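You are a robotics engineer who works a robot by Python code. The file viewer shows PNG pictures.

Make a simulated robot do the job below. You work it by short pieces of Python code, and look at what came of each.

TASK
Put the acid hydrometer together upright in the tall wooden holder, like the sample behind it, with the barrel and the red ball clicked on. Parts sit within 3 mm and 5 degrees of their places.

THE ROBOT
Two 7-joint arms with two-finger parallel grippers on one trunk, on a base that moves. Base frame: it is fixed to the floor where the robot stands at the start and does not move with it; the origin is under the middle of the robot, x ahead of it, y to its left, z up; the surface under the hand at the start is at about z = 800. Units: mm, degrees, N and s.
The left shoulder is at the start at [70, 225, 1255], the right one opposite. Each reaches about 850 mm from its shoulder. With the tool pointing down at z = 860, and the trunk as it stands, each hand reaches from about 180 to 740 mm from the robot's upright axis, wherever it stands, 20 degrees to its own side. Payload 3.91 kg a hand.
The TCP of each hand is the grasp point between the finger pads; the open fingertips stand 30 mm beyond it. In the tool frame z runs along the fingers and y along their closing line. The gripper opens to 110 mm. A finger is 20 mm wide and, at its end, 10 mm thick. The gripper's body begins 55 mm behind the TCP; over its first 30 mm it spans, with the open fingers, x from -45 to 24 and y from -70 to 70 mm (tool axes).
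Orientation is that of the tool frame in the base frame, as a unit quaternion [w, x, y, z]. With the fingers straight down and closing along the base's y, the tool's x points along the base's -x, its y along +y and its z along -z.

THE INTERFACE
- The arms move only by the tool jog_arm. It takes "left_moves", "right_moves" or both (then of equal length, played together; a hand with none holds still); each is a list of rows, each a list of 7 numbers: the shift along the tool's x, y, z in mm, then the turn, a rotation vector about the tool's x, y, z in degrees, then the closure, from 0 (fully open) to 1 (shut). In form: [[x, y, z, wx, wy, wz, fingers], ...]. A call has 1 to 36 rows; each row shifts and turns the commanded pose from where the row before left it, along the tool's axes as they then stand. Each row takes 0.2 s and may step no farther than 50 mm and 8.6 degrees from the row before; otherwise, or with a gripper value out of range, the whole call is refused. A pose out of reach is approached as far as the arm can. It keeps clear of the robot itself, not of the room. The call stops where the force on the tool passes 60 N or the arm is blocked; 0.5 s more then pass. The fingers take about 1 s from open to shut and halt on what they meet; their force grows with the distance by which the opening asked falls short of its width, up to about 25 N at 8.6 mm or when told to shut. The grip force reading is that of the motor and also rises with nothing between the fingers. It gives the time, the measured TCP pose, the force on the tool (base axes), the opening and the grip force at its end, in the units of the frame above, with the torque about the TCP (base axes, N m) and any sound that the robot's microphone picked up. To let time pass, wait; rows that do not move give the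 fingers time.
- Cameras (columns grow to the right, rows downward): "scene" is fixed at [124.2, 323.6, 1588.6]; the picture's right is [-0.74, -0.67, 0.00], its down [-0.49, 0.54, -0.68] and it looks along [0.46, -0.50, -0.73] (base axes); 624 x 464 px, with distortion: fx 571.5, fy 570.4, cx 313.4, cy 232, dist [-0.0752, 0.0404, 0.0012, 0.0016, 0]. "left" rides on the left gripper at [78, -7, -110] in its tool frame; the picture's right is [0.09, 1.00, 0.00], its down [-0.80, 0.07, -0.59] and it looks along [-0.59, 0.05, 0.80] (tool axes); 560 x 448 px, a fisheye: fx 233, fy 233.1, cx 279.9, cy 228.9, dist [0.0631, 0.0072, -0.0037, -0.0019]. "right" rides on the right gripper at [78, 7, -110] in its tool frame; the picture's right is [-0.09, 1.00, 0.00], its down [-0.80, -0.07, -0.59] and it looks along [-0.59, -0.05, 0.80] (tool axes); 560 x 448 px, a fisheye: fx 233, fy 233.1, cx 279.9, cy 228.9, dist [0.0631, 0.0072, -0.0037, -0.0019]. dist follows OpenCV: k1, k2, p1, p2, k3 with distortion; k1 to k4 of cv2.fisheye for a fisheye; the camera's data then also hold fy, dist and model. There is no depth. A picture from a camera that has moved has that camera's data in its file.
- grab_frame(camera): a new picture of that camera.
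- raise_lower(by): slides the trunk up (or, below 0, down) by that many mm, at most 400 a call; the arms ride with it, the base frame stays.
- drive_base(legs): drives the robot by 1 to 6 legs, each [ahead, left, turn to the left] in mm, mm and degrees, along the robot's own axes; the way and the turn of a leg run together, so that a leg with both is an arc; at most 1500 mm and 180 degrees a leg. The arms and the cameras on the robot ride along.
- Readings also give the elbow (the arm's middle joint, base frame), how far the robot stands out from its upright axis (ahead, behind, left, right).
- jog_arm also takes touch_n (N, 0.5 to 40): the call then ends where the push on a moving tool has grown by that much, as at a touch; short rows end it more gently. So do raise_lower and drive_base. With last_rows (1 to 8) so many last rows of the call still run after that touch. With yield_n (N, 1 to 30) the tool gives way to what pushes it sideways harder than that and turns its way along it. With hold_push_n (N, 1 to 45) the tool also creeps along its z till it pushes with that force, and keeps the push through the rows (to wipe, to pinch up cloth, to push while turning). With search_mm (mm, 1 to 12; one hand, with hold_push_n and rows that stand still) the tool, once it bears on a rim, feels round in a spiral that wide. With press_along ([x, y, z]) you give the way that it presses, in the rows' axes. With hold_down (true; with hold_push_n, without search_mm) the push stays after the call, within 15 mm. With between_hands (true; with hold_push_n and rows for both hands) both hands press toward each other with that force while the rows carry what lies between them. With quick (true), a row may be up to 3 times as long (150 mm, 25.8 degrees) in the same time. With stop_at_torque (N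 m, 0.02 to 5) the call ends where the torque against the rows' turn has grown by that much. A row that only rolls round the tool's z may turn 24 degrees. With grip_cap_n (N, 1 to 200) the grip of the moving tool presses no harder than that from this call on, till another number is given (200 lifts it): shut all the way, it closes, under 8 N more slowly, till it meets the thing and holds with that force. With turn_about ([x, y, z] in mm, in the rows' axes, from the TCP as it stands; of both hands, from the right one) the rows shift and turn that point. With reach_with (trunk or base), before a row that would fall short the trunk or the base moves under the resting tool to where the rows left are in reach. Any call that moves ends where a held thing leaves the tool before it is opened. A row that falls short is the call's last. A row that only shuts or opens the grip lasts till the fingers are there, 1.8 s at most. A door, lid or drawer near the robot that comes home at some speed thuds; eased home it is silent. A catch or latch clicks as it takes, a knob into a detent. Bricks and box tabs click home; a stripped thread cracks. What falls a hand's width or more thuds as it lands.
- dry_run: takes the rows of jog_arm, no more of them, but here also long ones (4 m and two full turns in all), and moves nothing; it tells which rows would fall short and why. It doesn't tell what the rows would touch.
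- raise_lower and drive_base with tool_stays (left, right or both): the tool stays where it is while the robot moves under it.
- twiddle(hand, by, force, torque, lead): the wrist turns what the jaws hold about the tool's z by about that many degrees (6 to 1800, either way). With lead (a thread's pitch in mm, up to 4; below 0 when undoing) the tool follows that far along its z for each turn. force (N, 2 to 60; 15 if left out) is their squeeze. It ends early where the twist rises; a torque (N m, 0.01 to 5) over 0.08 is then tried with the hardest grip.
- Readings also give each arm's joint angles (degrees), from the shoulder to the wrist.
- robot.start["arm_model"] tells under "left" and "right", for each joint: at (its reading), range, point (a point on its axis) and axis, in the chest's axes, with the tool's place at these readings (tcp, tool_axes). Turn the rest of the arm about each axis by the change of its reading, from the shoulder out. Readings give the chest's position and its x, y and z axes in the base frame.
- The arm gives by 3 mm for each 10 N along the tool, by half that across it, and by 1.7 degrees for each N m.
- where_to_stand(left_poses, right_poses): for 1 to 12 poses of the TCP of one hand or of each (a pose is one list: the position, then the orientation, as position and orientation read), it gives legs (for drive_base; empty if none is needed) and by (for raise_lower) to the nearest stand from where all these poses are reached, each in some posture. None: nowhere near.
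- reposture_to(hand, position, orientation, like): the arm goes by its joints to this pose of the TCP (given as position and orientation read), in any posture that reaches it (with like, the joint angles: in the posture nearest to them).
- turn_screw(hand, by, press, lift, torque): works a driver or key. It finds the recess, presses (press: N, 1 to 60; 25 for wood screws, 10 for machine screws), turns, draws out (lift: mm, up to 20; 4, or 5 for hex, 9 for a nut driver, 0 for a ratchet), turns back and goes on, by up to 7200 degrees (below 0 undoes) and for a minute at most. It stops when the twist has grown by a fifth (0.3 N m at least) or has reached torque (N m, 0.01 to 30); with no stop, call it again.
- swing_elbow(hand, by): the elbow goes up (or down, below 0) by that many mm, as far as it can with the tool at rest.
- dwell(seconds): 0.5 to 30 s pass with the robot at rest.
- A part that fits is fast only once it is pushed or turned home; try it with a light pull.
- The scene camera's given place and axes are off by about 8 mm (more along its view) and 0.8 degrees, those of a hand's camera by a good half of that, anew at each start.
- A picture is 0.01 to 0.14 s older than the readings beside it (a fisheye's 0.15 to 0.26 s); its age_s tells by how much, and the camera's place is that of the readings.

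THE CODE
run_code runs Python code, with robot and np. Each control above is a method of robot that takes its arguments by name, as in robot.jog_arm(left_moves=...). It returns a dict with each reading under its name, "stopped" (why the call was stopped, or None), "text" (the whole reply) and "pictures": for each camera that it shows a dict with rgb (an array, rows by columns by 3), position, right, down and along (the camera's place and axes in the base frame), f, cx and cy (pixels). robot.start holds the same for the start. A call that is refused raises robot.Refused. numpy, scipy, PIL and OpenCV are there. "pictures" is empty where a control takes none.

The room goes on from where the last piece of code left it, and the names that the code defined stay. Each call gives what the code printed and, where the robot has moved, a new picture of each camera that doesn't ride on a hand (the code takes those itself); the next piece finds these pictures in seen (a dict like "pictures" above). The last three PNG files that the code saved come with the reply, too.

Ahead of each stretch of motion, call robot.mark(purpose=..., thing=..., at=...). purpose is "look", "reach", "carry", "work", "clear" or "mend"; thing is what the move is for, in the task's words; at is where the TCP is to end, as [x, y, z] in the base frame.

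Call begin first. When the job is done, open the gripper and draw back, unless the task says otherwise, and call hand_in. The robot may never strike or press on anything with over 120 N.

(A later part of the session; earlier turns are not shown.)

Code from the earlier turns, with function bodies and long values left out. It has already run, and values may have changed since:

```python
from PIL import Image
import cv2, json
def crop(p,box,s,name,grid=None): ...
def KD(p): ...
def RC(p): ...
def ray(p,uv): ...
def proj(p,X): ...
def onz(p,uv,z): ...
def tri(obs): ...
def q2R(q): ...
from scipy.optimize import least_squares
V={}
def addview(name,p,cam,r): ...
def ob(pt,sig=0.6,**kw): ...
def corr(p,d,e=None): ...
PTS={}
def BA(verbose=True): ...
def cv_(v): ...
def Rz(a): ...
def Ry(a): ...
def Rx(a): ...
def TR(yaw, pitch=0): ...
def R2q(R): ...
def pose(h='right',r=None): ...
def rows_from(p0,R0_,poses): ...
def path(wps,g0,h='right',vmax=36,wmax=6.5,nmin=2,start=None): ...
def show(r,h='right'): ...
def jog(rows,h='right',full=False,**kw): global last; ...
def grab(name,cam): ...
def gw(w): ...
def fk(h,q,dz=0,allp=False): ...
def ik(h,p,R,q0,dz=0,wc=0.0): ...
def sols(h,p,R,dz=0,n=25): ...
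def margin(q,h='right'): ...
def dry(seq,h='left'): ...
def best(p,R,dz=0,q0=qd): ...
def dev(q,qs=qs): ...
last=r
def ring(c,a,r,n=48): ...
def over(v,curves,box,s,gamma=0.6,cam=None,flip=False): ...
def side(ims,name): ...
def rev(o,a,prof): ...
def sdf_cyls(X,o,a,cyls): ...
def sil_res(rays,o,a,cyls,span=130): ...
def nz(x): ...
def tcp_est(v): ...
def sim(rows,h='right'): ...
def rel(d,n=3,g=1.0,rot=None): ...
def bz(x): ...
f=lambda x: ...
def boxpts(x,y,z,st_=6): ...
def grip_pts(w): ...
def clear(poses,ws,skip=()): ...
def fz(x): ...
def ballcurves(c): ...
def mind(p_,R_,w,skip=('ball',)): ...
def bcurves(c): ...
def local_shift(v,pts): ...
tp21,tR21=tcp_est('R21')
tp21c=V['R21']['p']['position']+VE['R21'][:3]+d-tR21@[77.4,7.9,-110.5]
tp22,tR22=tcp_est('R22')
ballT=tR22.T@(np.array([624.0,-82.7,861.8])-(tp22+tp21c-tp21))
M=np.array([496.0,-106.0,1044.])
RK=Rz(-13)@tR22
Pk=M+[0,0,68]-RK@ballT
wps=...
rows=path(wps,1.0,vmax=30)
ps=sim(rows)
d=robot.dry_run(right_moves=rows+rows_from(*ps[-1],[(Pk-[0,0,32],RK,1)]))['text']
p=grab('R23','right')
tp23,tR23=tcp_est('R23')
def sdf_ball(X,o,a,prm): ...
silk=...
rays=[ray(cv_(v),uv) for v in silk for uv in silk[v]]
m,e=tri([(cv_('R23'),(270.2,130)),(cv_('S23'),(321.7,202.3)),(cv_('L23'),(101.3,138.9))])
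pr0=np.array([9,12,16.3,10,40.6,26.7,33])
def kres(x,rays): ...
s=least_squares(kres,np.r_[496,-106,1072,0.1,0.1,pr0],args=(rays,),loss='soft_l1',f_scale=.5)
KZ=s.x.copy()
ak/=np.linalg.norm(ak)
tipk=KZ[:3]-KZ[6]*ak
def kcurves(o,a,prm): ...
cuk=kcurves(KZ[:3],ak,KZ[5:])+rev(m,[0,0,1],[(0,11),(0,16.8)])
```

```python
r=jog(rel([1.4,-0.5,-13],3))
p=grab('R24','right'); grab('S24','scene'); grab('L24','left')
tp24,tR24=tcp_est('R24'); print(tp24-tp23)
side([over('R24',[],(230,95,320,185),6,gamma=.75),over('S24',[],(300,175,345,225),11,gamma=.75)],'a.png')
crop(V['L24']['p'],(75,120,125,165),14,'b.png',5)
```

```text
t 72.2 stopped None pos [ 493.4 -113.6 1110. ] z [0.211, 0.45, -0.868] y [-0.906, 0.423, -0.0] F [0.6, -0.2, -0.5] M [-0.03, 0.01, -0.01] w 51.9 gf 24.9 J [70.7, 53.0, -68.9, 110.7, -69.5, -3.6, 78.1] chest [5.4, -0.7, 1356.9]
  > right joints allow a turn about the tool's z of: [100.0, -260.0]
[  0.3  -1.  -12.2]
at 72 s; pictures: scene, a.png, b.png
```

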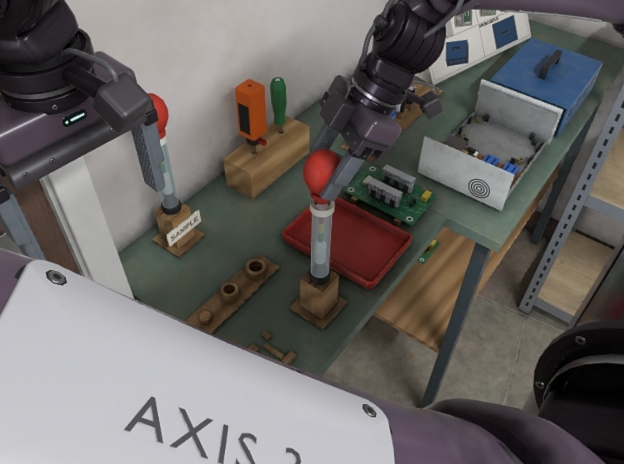

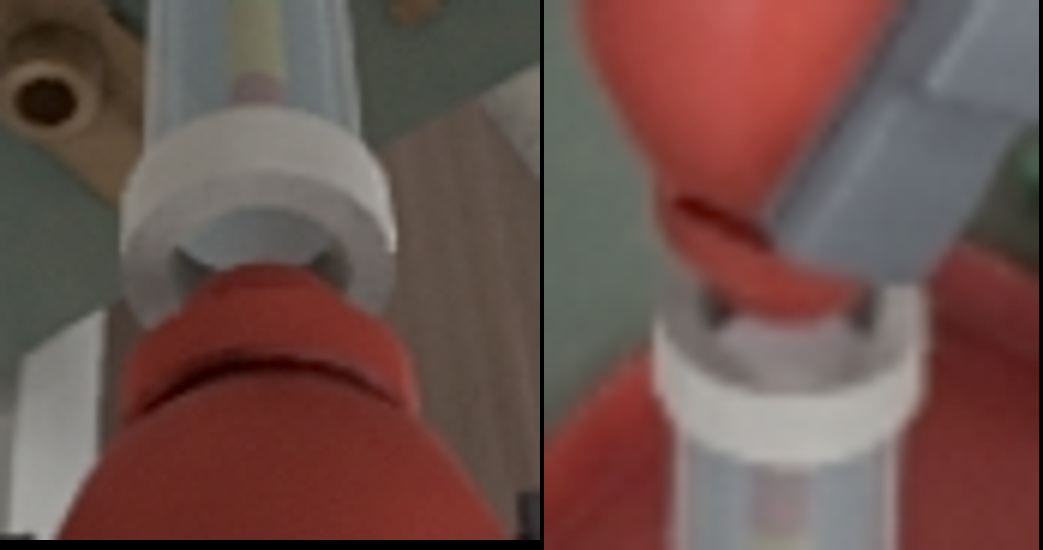

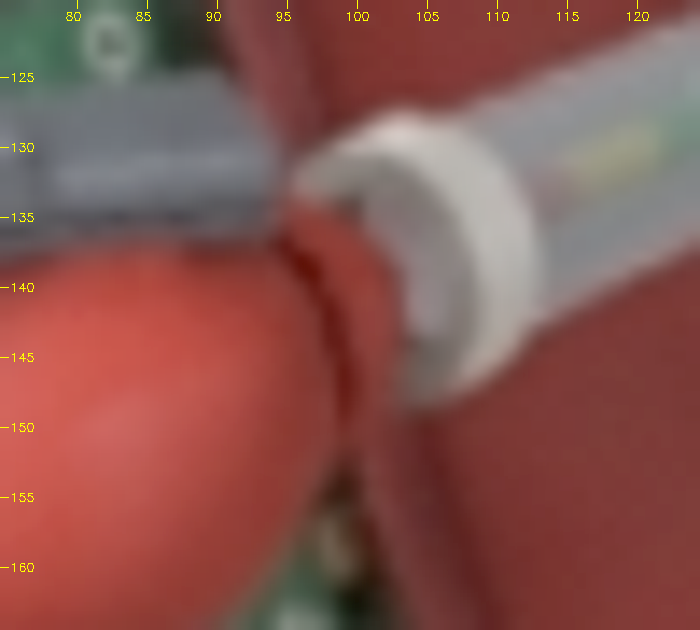

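```python
robot.mark(purpose='work',thing='red ball: press it onto the barrel until it clicks',at=[493.5,-113.5,1092])
rows=rel([0.3,0,-4],1)+rel([0,0,-17],6)
r=jog(rows,touch_n=9)
p=grab('R25','right'); grab('S25','scene'); grab('L25','left')
tp25,tR25=tcp_est('R25'); print(tp25-tp23)
side([over('R25',[],(230,105,320,195),6,gamma=.75),over('S25',[],(300,175,345,225),11,gamma=.75)],'a.png')
crop(V['L25']['p'],(75,120,125,165),14,'b.png',5)
```

```text
t 74.4 stopped stopped in row 7 (right hand): the force on the tool changed by as much as was asked; the commanded pose now lies on the row's line, as far along as the tool got pos [ 494.7 -112.2 1094.8] z [0.208, 0.451, -0.868] y [-0.906, 0.422, 0.002] F [0.0, 0.2, 1.1] M [-0.02, 0.05, 0.0] w 51.9 gf 25.2 J [69.1, 52.8, -69.6, 109.7, -67.9, -4.6, 76.4] chest [5.7, -0.6, 1356.8]
  > right joints allow a turn about the tool's z of: [100.0, -250.0]
  > stopped in row 7 (right hand): the force on the tool changed by as much as was asked; the commanded pose now lies on the row's line, as far along as the tool got
[  1.89   0.49 -26.8 ]
at 74 s; pictures: scene, a.png, b.png
```

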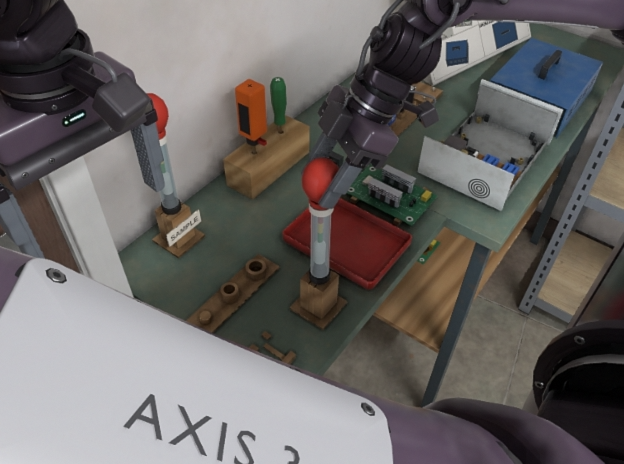

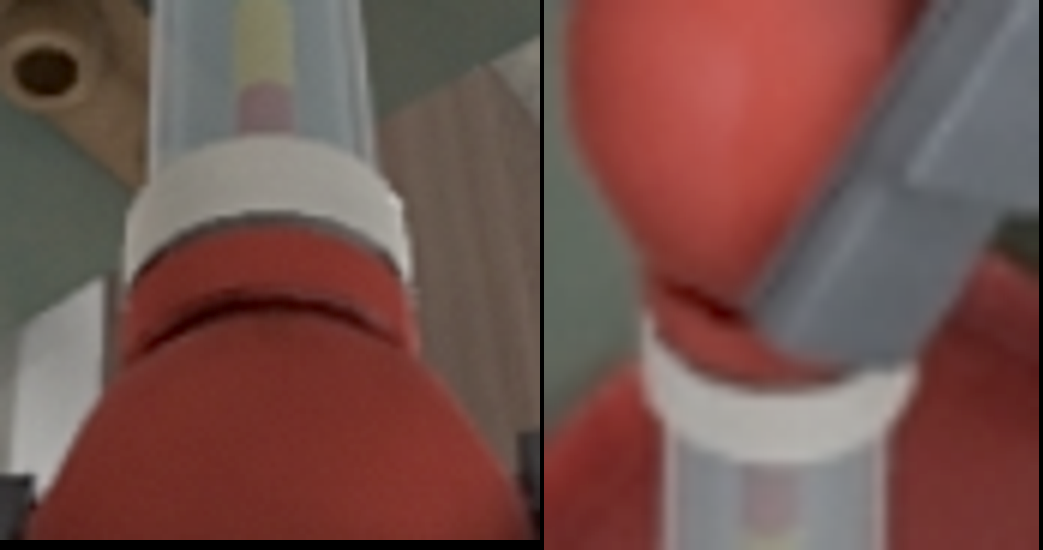

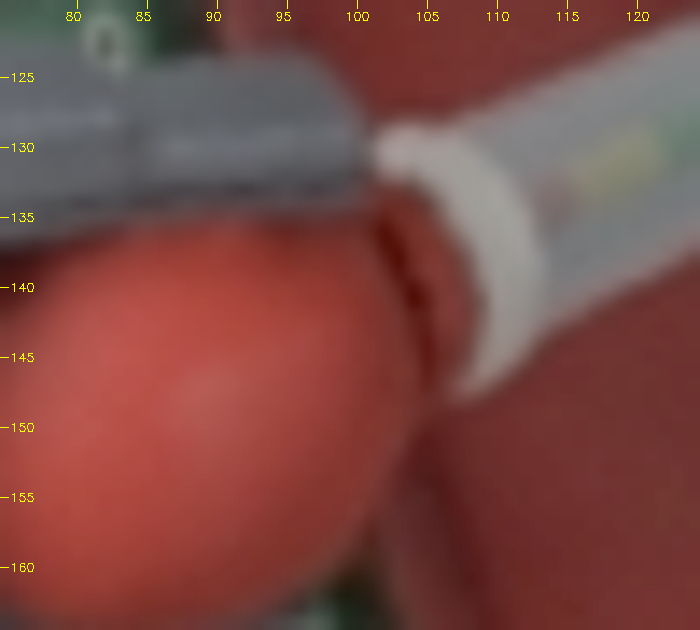

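```python
rows=rel([-0.6,-0.3,-9],6)
r=jog(rows,touch_n=22)
p=grab('R26','right'); grab('S26','scene'); grab('L26','left')
tp26,tR26=tcp_est('R26'); print(tp26-tp23)
side([over('R26',[],(230,105,320,195),6,gamma=.75),over('S26',[],(300,175,345,225),11,gamma=.75)],'a.png')
```

```text
t 75.9 stopped None pos [ 494.4 -111.4 1093.2] z [0.213, 0.457, -0.863] y [-0.905, 0.426, 0.002] F [-1.2, -1.1, 16.7] M [0.07, 0.24, 0.01] w 51.9 gf 25.7 J [68.5, 52.8, -69.6, 109.3, -67.1, -4.6, 75.8] chest [3.6, -1.2, 1356.2]
  > right joints allow a turn about the tool's z of: [100.0, -250.0]
  > heard: snap
[  1.48   1.32 -28.79]
at 76 s; pictures: scene, a.png
```

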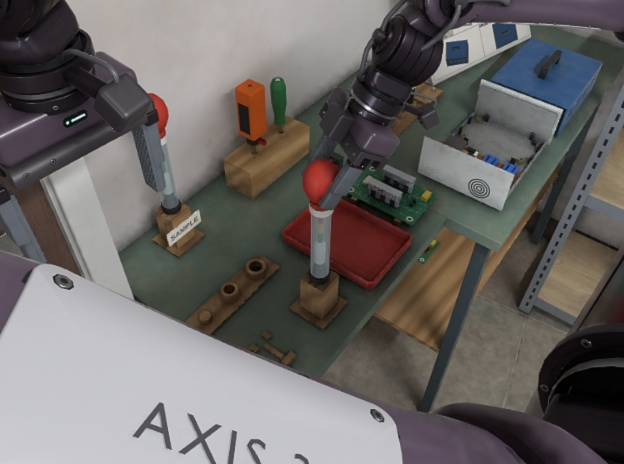

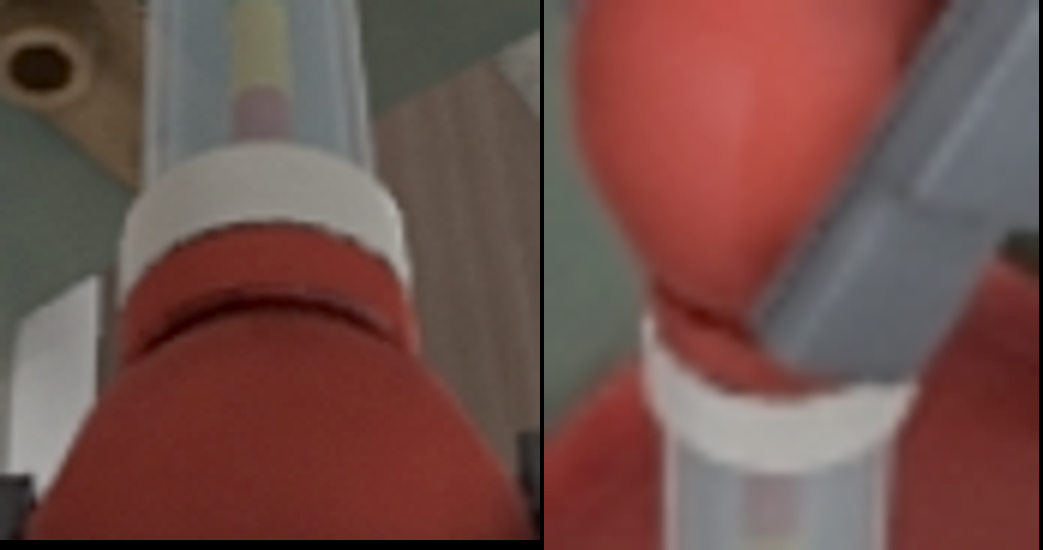

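```python
robot.mark(purpose='work',thing='red ball: light pull to check the click',at=[494,-112,1098])
r=jog(rel([-0.3,-0.3,12],4))
p=grab('R27','right'); grab('S27','scene'); grab('L27','left')
tp27,tR27=tcp_est('R27'); print(tp27-tp26)
side([over('R26',[],(230,10,320,195),4,gamma=.75),over('R27',[],(230,10,320,195),4,gamma=.75)],'a.png')
side([over('S26',[],(295,180,350,300),7,gamma=.7),over('S27',[],(295,180,350,300),7,gamma=.7)],'b.png')
```

```text
t 77.1 stopped None pos [ 493.3 -113.6 1096. ] z [0.21, 0.452, -0.867] y [-0.906, 0.424, 0.002] F [0.0, 0.7, -1.5] M [0.12, 0.05, 0.01] w 51.9 gf 25.0 J [68.9, 53.1, -69.2, 110.1, -68.1, -4.6, 76.6] chest [6.0, -0.8, 1357.0]
  > right joints allow a turn about the tool's z of: [100.0, -250.0]
[-0.56 -1.35  2.46]
at 77 s; pictures: scene, a.png, b.png
```

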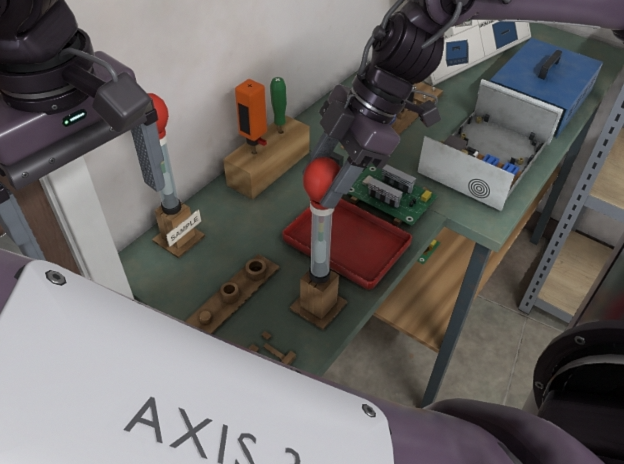

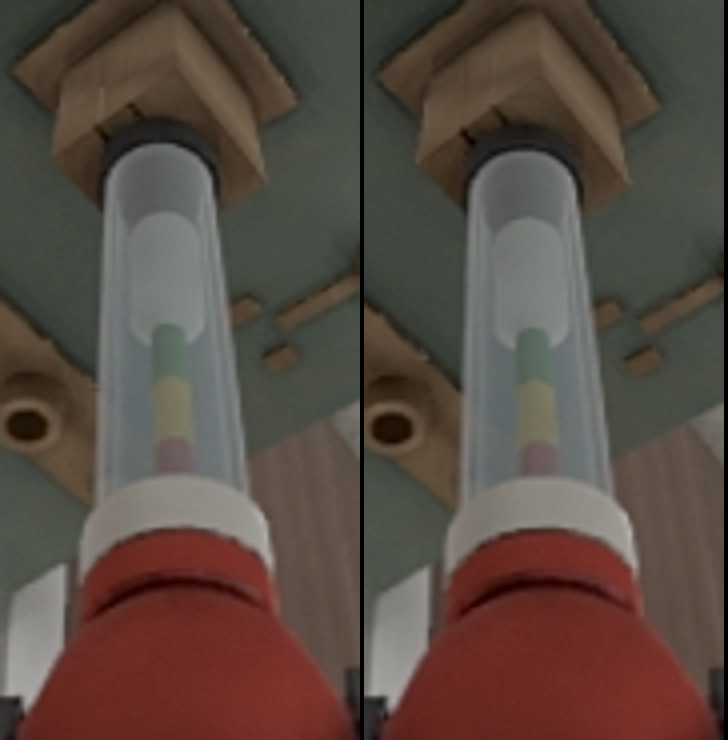

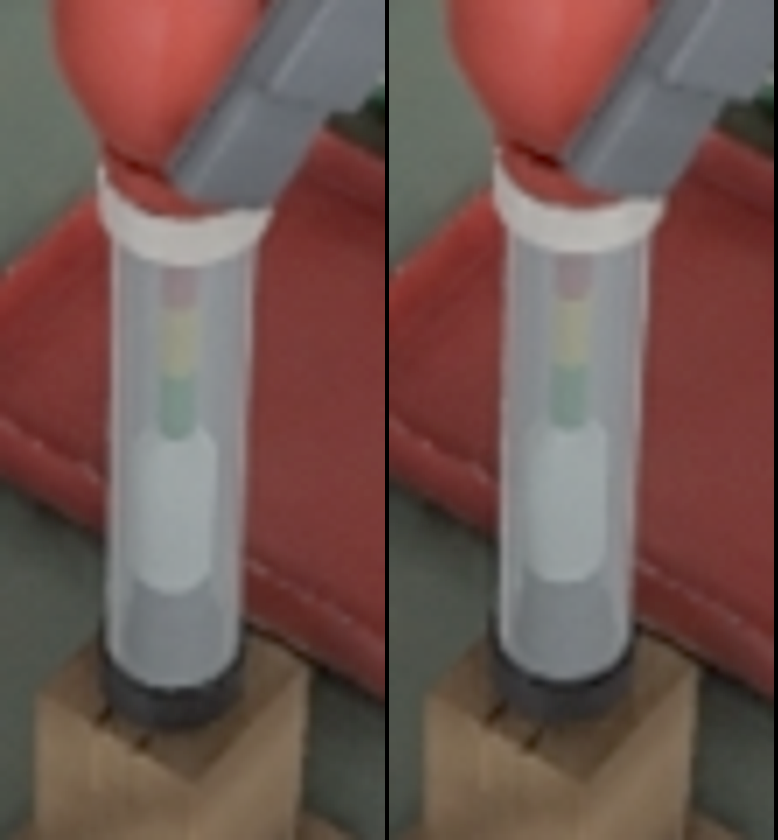

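```python
H=PTS['hole'].copy()
sq=[np.array([PTS[k] for k in ('htNL','htNR','htFR','htFL','htNL')])]
cuA=rev(H+[0,0,2.5],[0,0,1],[(0,16.3),(13,16.3),(13,14.3)])+sq
side([over('R27',cuA,(235,10,305,75),8),over('S27',cuA,(295,255,345,300),11)],'a.png')
side([over('L27',cuA,(130,102,165,137),16),over('R21',rev(H,[0,0,1],[(0,16.3),(13,16.3),(13,14.3)])+sq,(405,100,490,175),7)],'b.png')
```

```text
at 77 s; pictures: a.png, b.png
```

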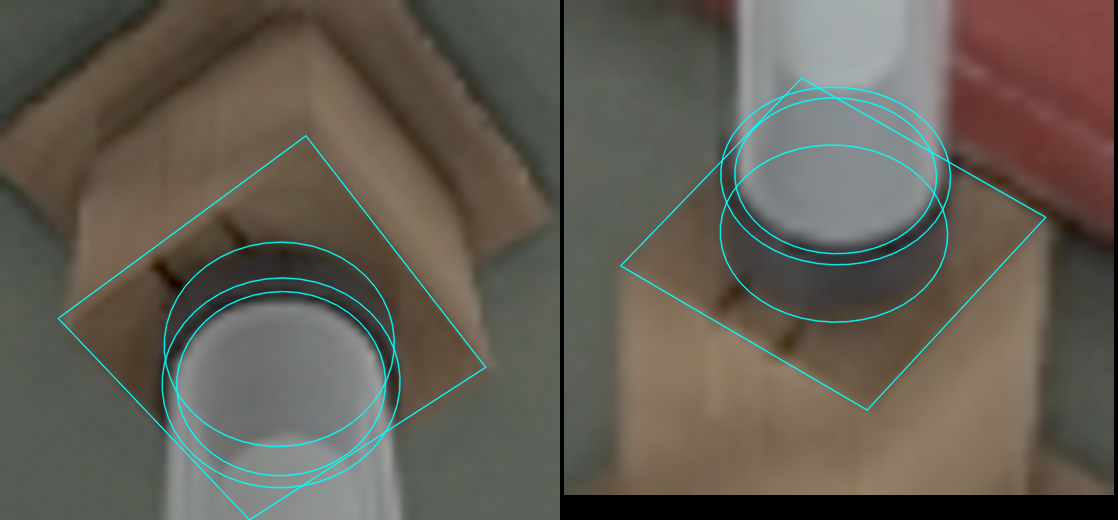

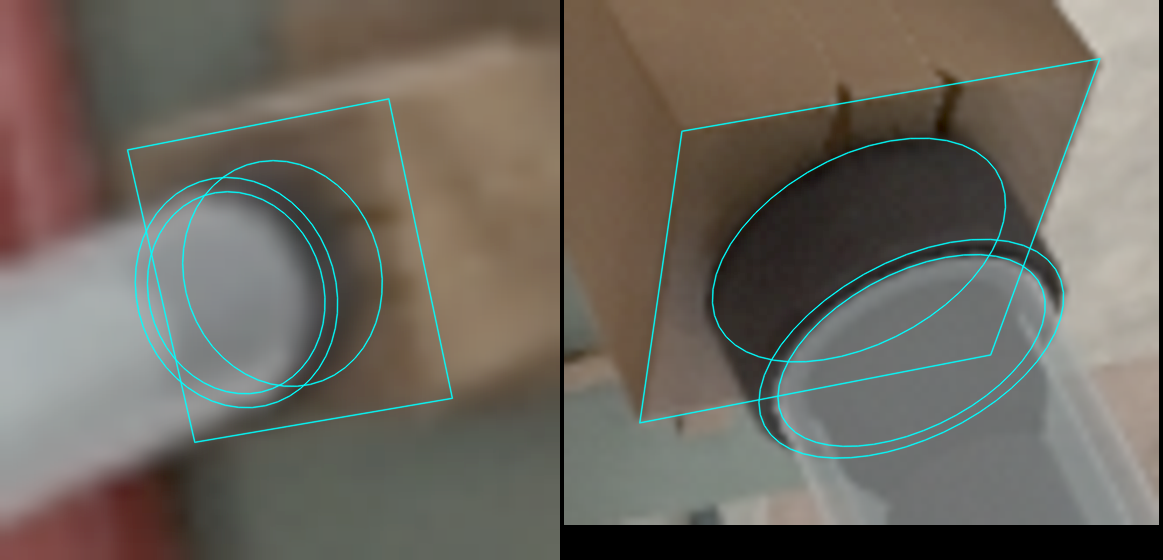

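```python
robot.mark(purpose='carry',thing='hydrometer: seat it in the tall wooden holder',at=[493.5,-113,1093])
r=jog(rel([0,0,-9],4),touch_n=4)
p=grab('R28','right'); grab('S28','scene')
tp28,tR28=tcp_est('R28'); print(tp28-tp26)
side([over('S26',[],(295,180,350,300),7,gamma=.7),over('S28',[],(295,180,350,300),7,gamma=.7)],'b.png')
```

```text
t 78.4 stopped stopped in row 4 (right hand): the force on the tool changed by as much as was asked; the commanded pose now lies on the row's line, as far along as the tool got pos [ 493.3 -112.4 1093.5] z [0.21, 0.451, -0.867] y [-0.905, 0.425, 0.002] F [0.0, 0.6, -0.4] M [0.02, 0.0, 0.01] w 51.9 gf 25.0 J [68.5, 53.0, -69.3, 110.0, -67.9, -4.8, 76.4] chest [6.1, -0.8, 1357.1]
  > right joints allow a turn about the tool's z of: [100.0, -250.0]
  > stopped in row 4 (right hand): the force on the tool changed by as much as was asked; the commanded pose now lies on the row's line, as far along as the tool got
[-1.16 -1.03  0.38]
at 78 s; pictures: scene, b.png
```

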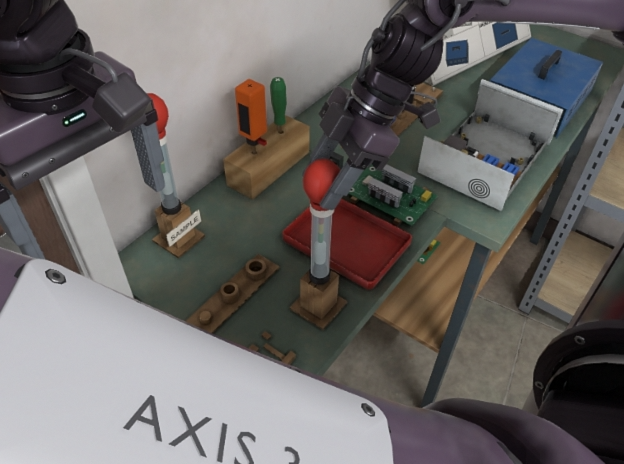

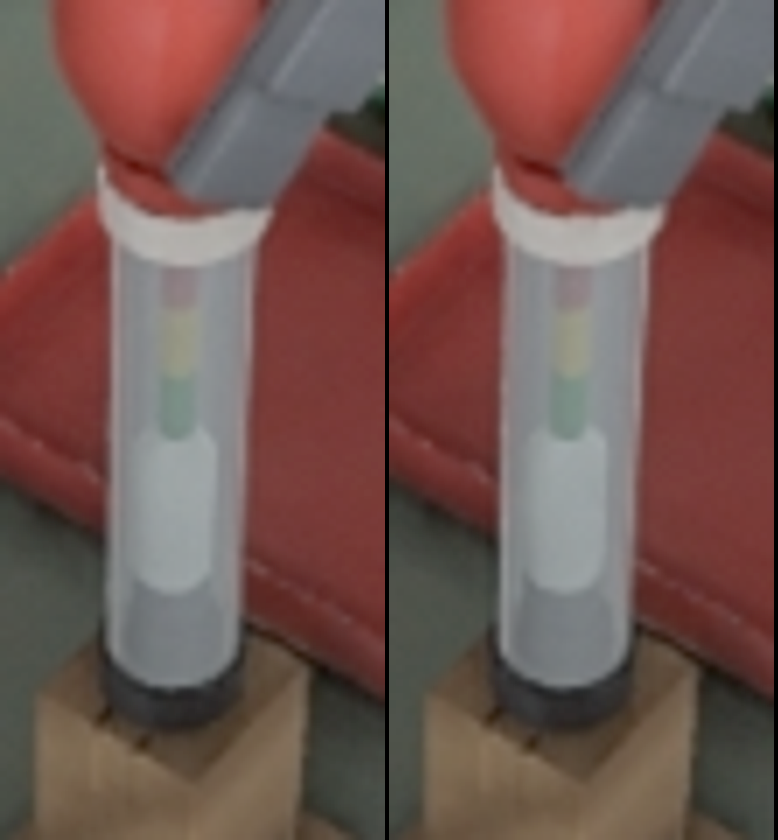

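```python
p0,R0c=pose()
end=p0-75*R0c[:,2]+np.array([-25,-55,15])
rows=[[0,0,0,0,0,0,gw(80)]]+path([(p0-55*R0c[:,2],R0c,gw(100)),(end,R0c,0.0)],gw(80),vmax=26)
print(robot.dry_run(right_moves=rows)['text'])
robot.mark(purpose='clear',thing='red ball',at=[float(x) for x in end])
r=jog(rows)
p=grab('R29','right'); grab('S29','scene'); grab('L29','left')
H=PTS['hole'].copy()
full=rev(H,[0,0,1],[(0,16.3),(13,16.3),(150,16.8),(162,16.8)])+kcurves(H+[0,0,162],[0,0,1],np.array([9,0,16.4,10,40.3,26.5,32]))
side([over('S29',[],(285,145,360,335),5,gamma=.8),over('S29',full,(285,145,360,335),5,gamma=.8),over('S29',[],(125,85,210,260),5,gamma=.8)],'a.png')
side([over('R29',full,(215,30,345,250),4,gamma=.8),over('L29',full,(55,95,180,185),6,gamma=.8)],'b.png')
```

```text
every row is in reach
t 81.1 stopped None pos [ 454.3 -202.4 1174.7] z [0.209, 0.453, -0.867] y [-0.905, 0.425, 0.004] F [0.3, 0.2, 0.3] M [-0.01, -0.03, -0.01] w 107.5 gf 0.1 J [73.7, 71.1, -61.3, 119.9, -75.1, 10.4, 75.5] chest [5.8, -0.9, 1359.3]
  > right joints allow a turn about the tool's z of: [90.0, -250.0]
at 81 s; pictures: scene, a.png, b.png
```

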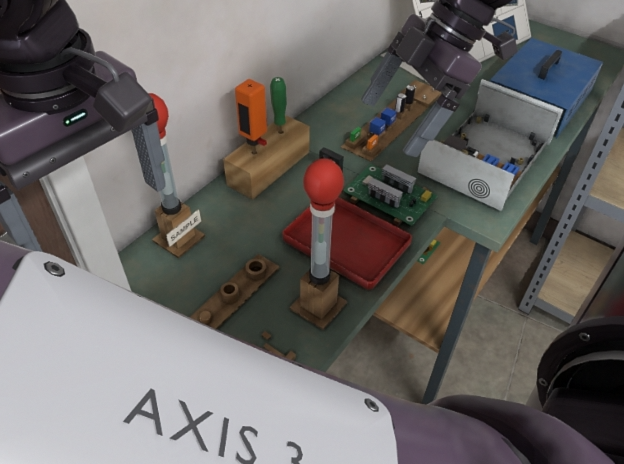

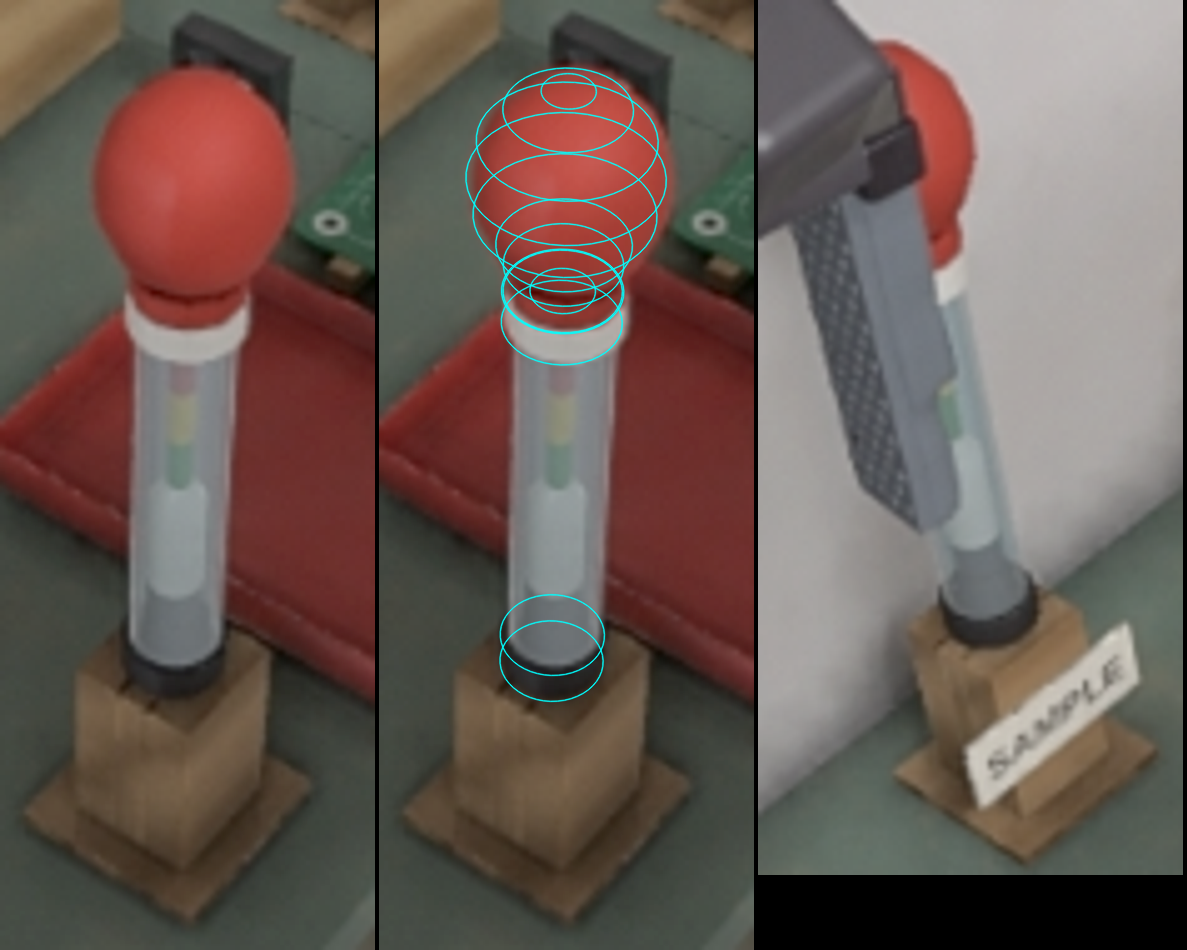

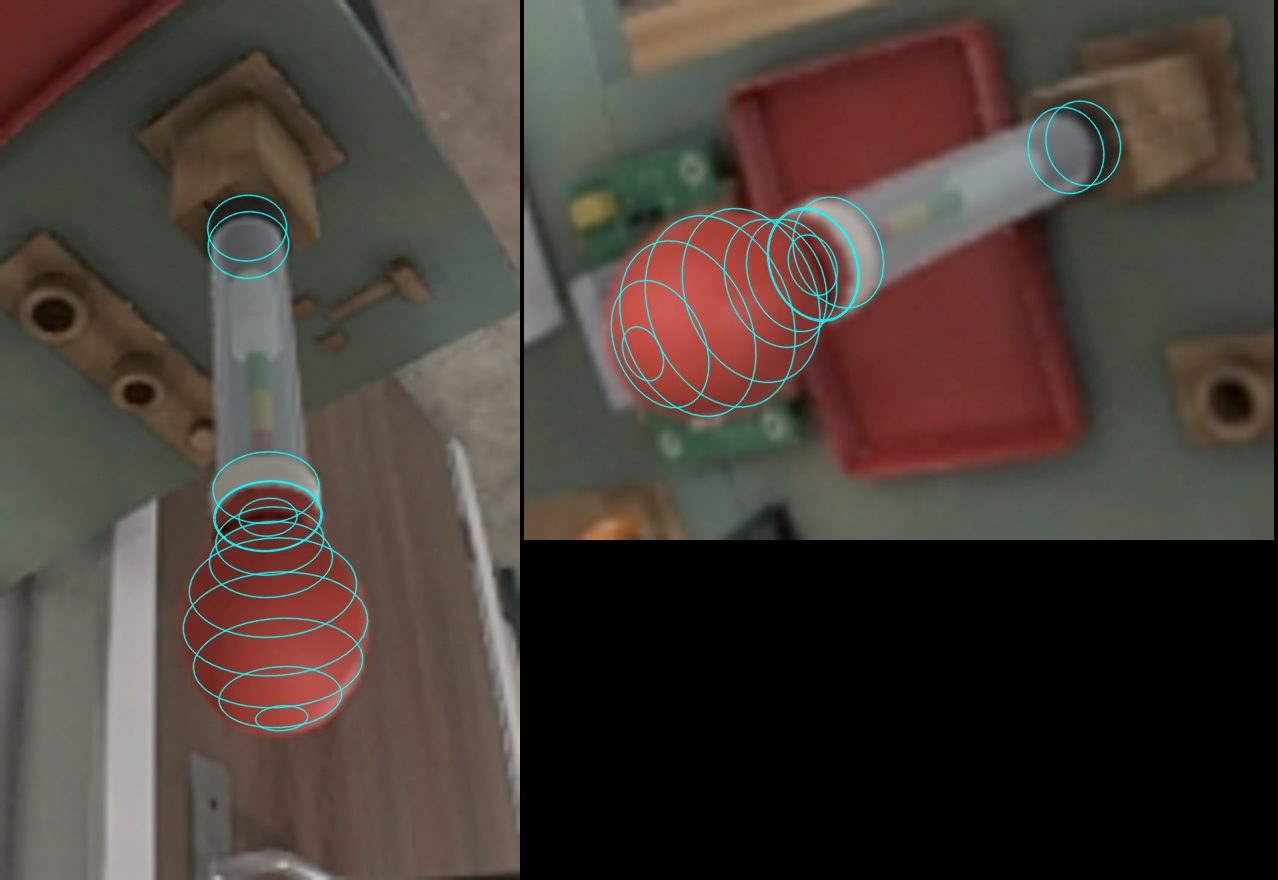

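```python
side([over('R29',[],(240,35,305,110),8,gamma=.7),over('L29',[],(135,95,180,135),12,gamma=.7)],'b.png')
b,e=tri([(cv_('S29'),(323.4,181.3)),(cv_('R29'),(283.4,187.5)),(cv_('L29'),(86,146.6))]); print('ball',b,e,'vs hole',b-H,'lean deg',np.degrees(np.arctan(np.hypot(*(b-H)[:2])/(b-H)[2])))
A=V['S0']['p']['rgb'].astype(float); B_=V['S29']['p']['rgb'].astype(float)
D=np.abs(cv2.GaussianBlur(A,(0,0),1)-cv2.GaussianBlur(B_,(0,0),1)).max(2)
Image.fromarray(np.hstack([B_.astype(np.uint8),np.repeat(np.clip(D*5,0,255).astype(np.uint8)[...,None],3,2)])).save('a.png')
print(last['left_gripper_width'],last['right_gripper_width'])
```

```text
ball [ 495.39 -105.58 1085.27] [array([-0.7, -1.4]), array([ 0.8, -0.9]), array([ 0.3, -0.4])] vs hole [ -1.1   -0.3  204.16] lean deg 0.31930386196109295
109.9 107.5
at 81 s; pictures: b.png, a.png
```

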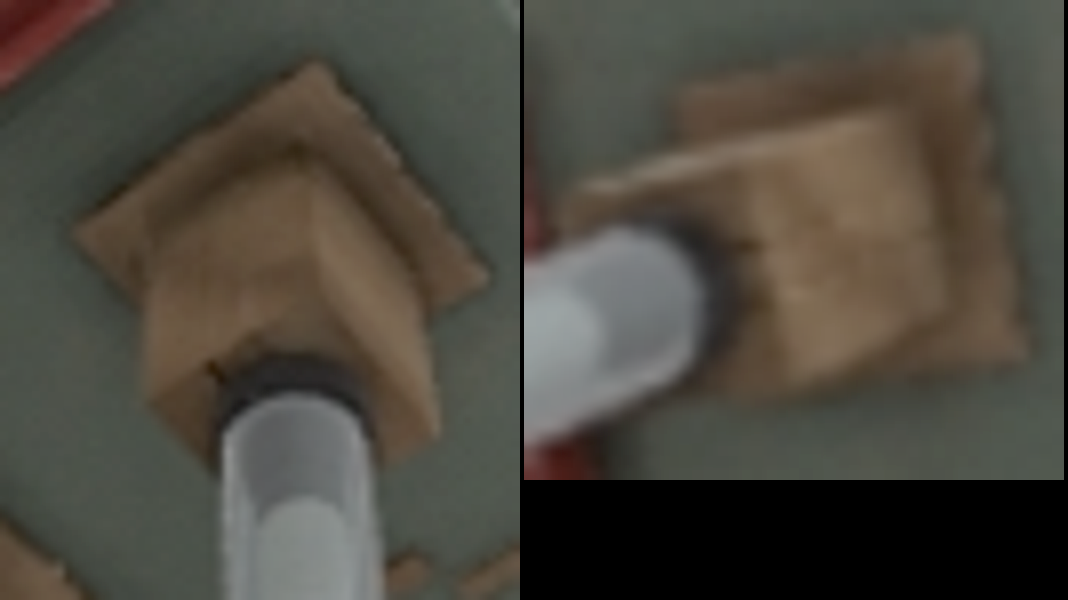

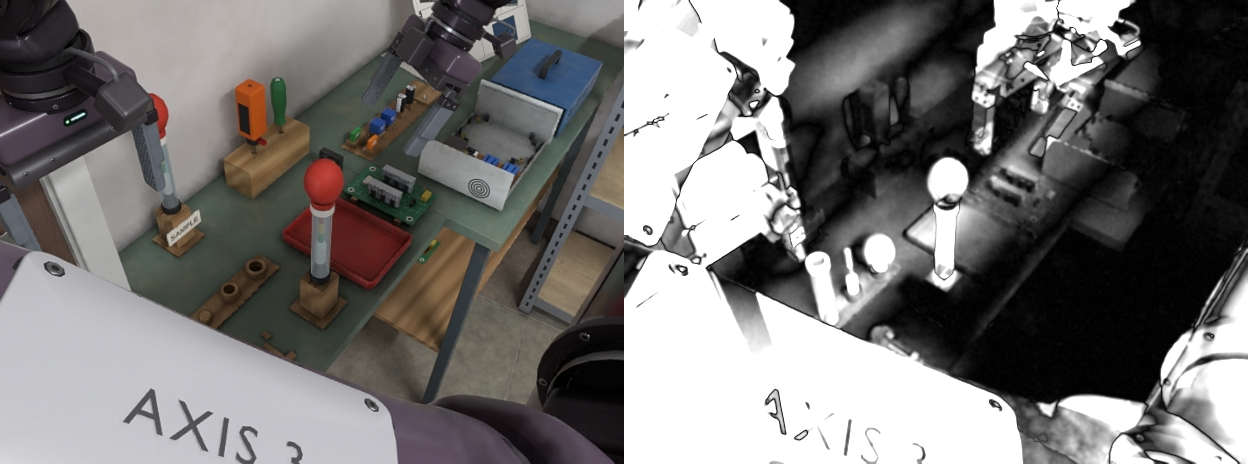

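Request:
hand_in()

```text
Handed in.
```

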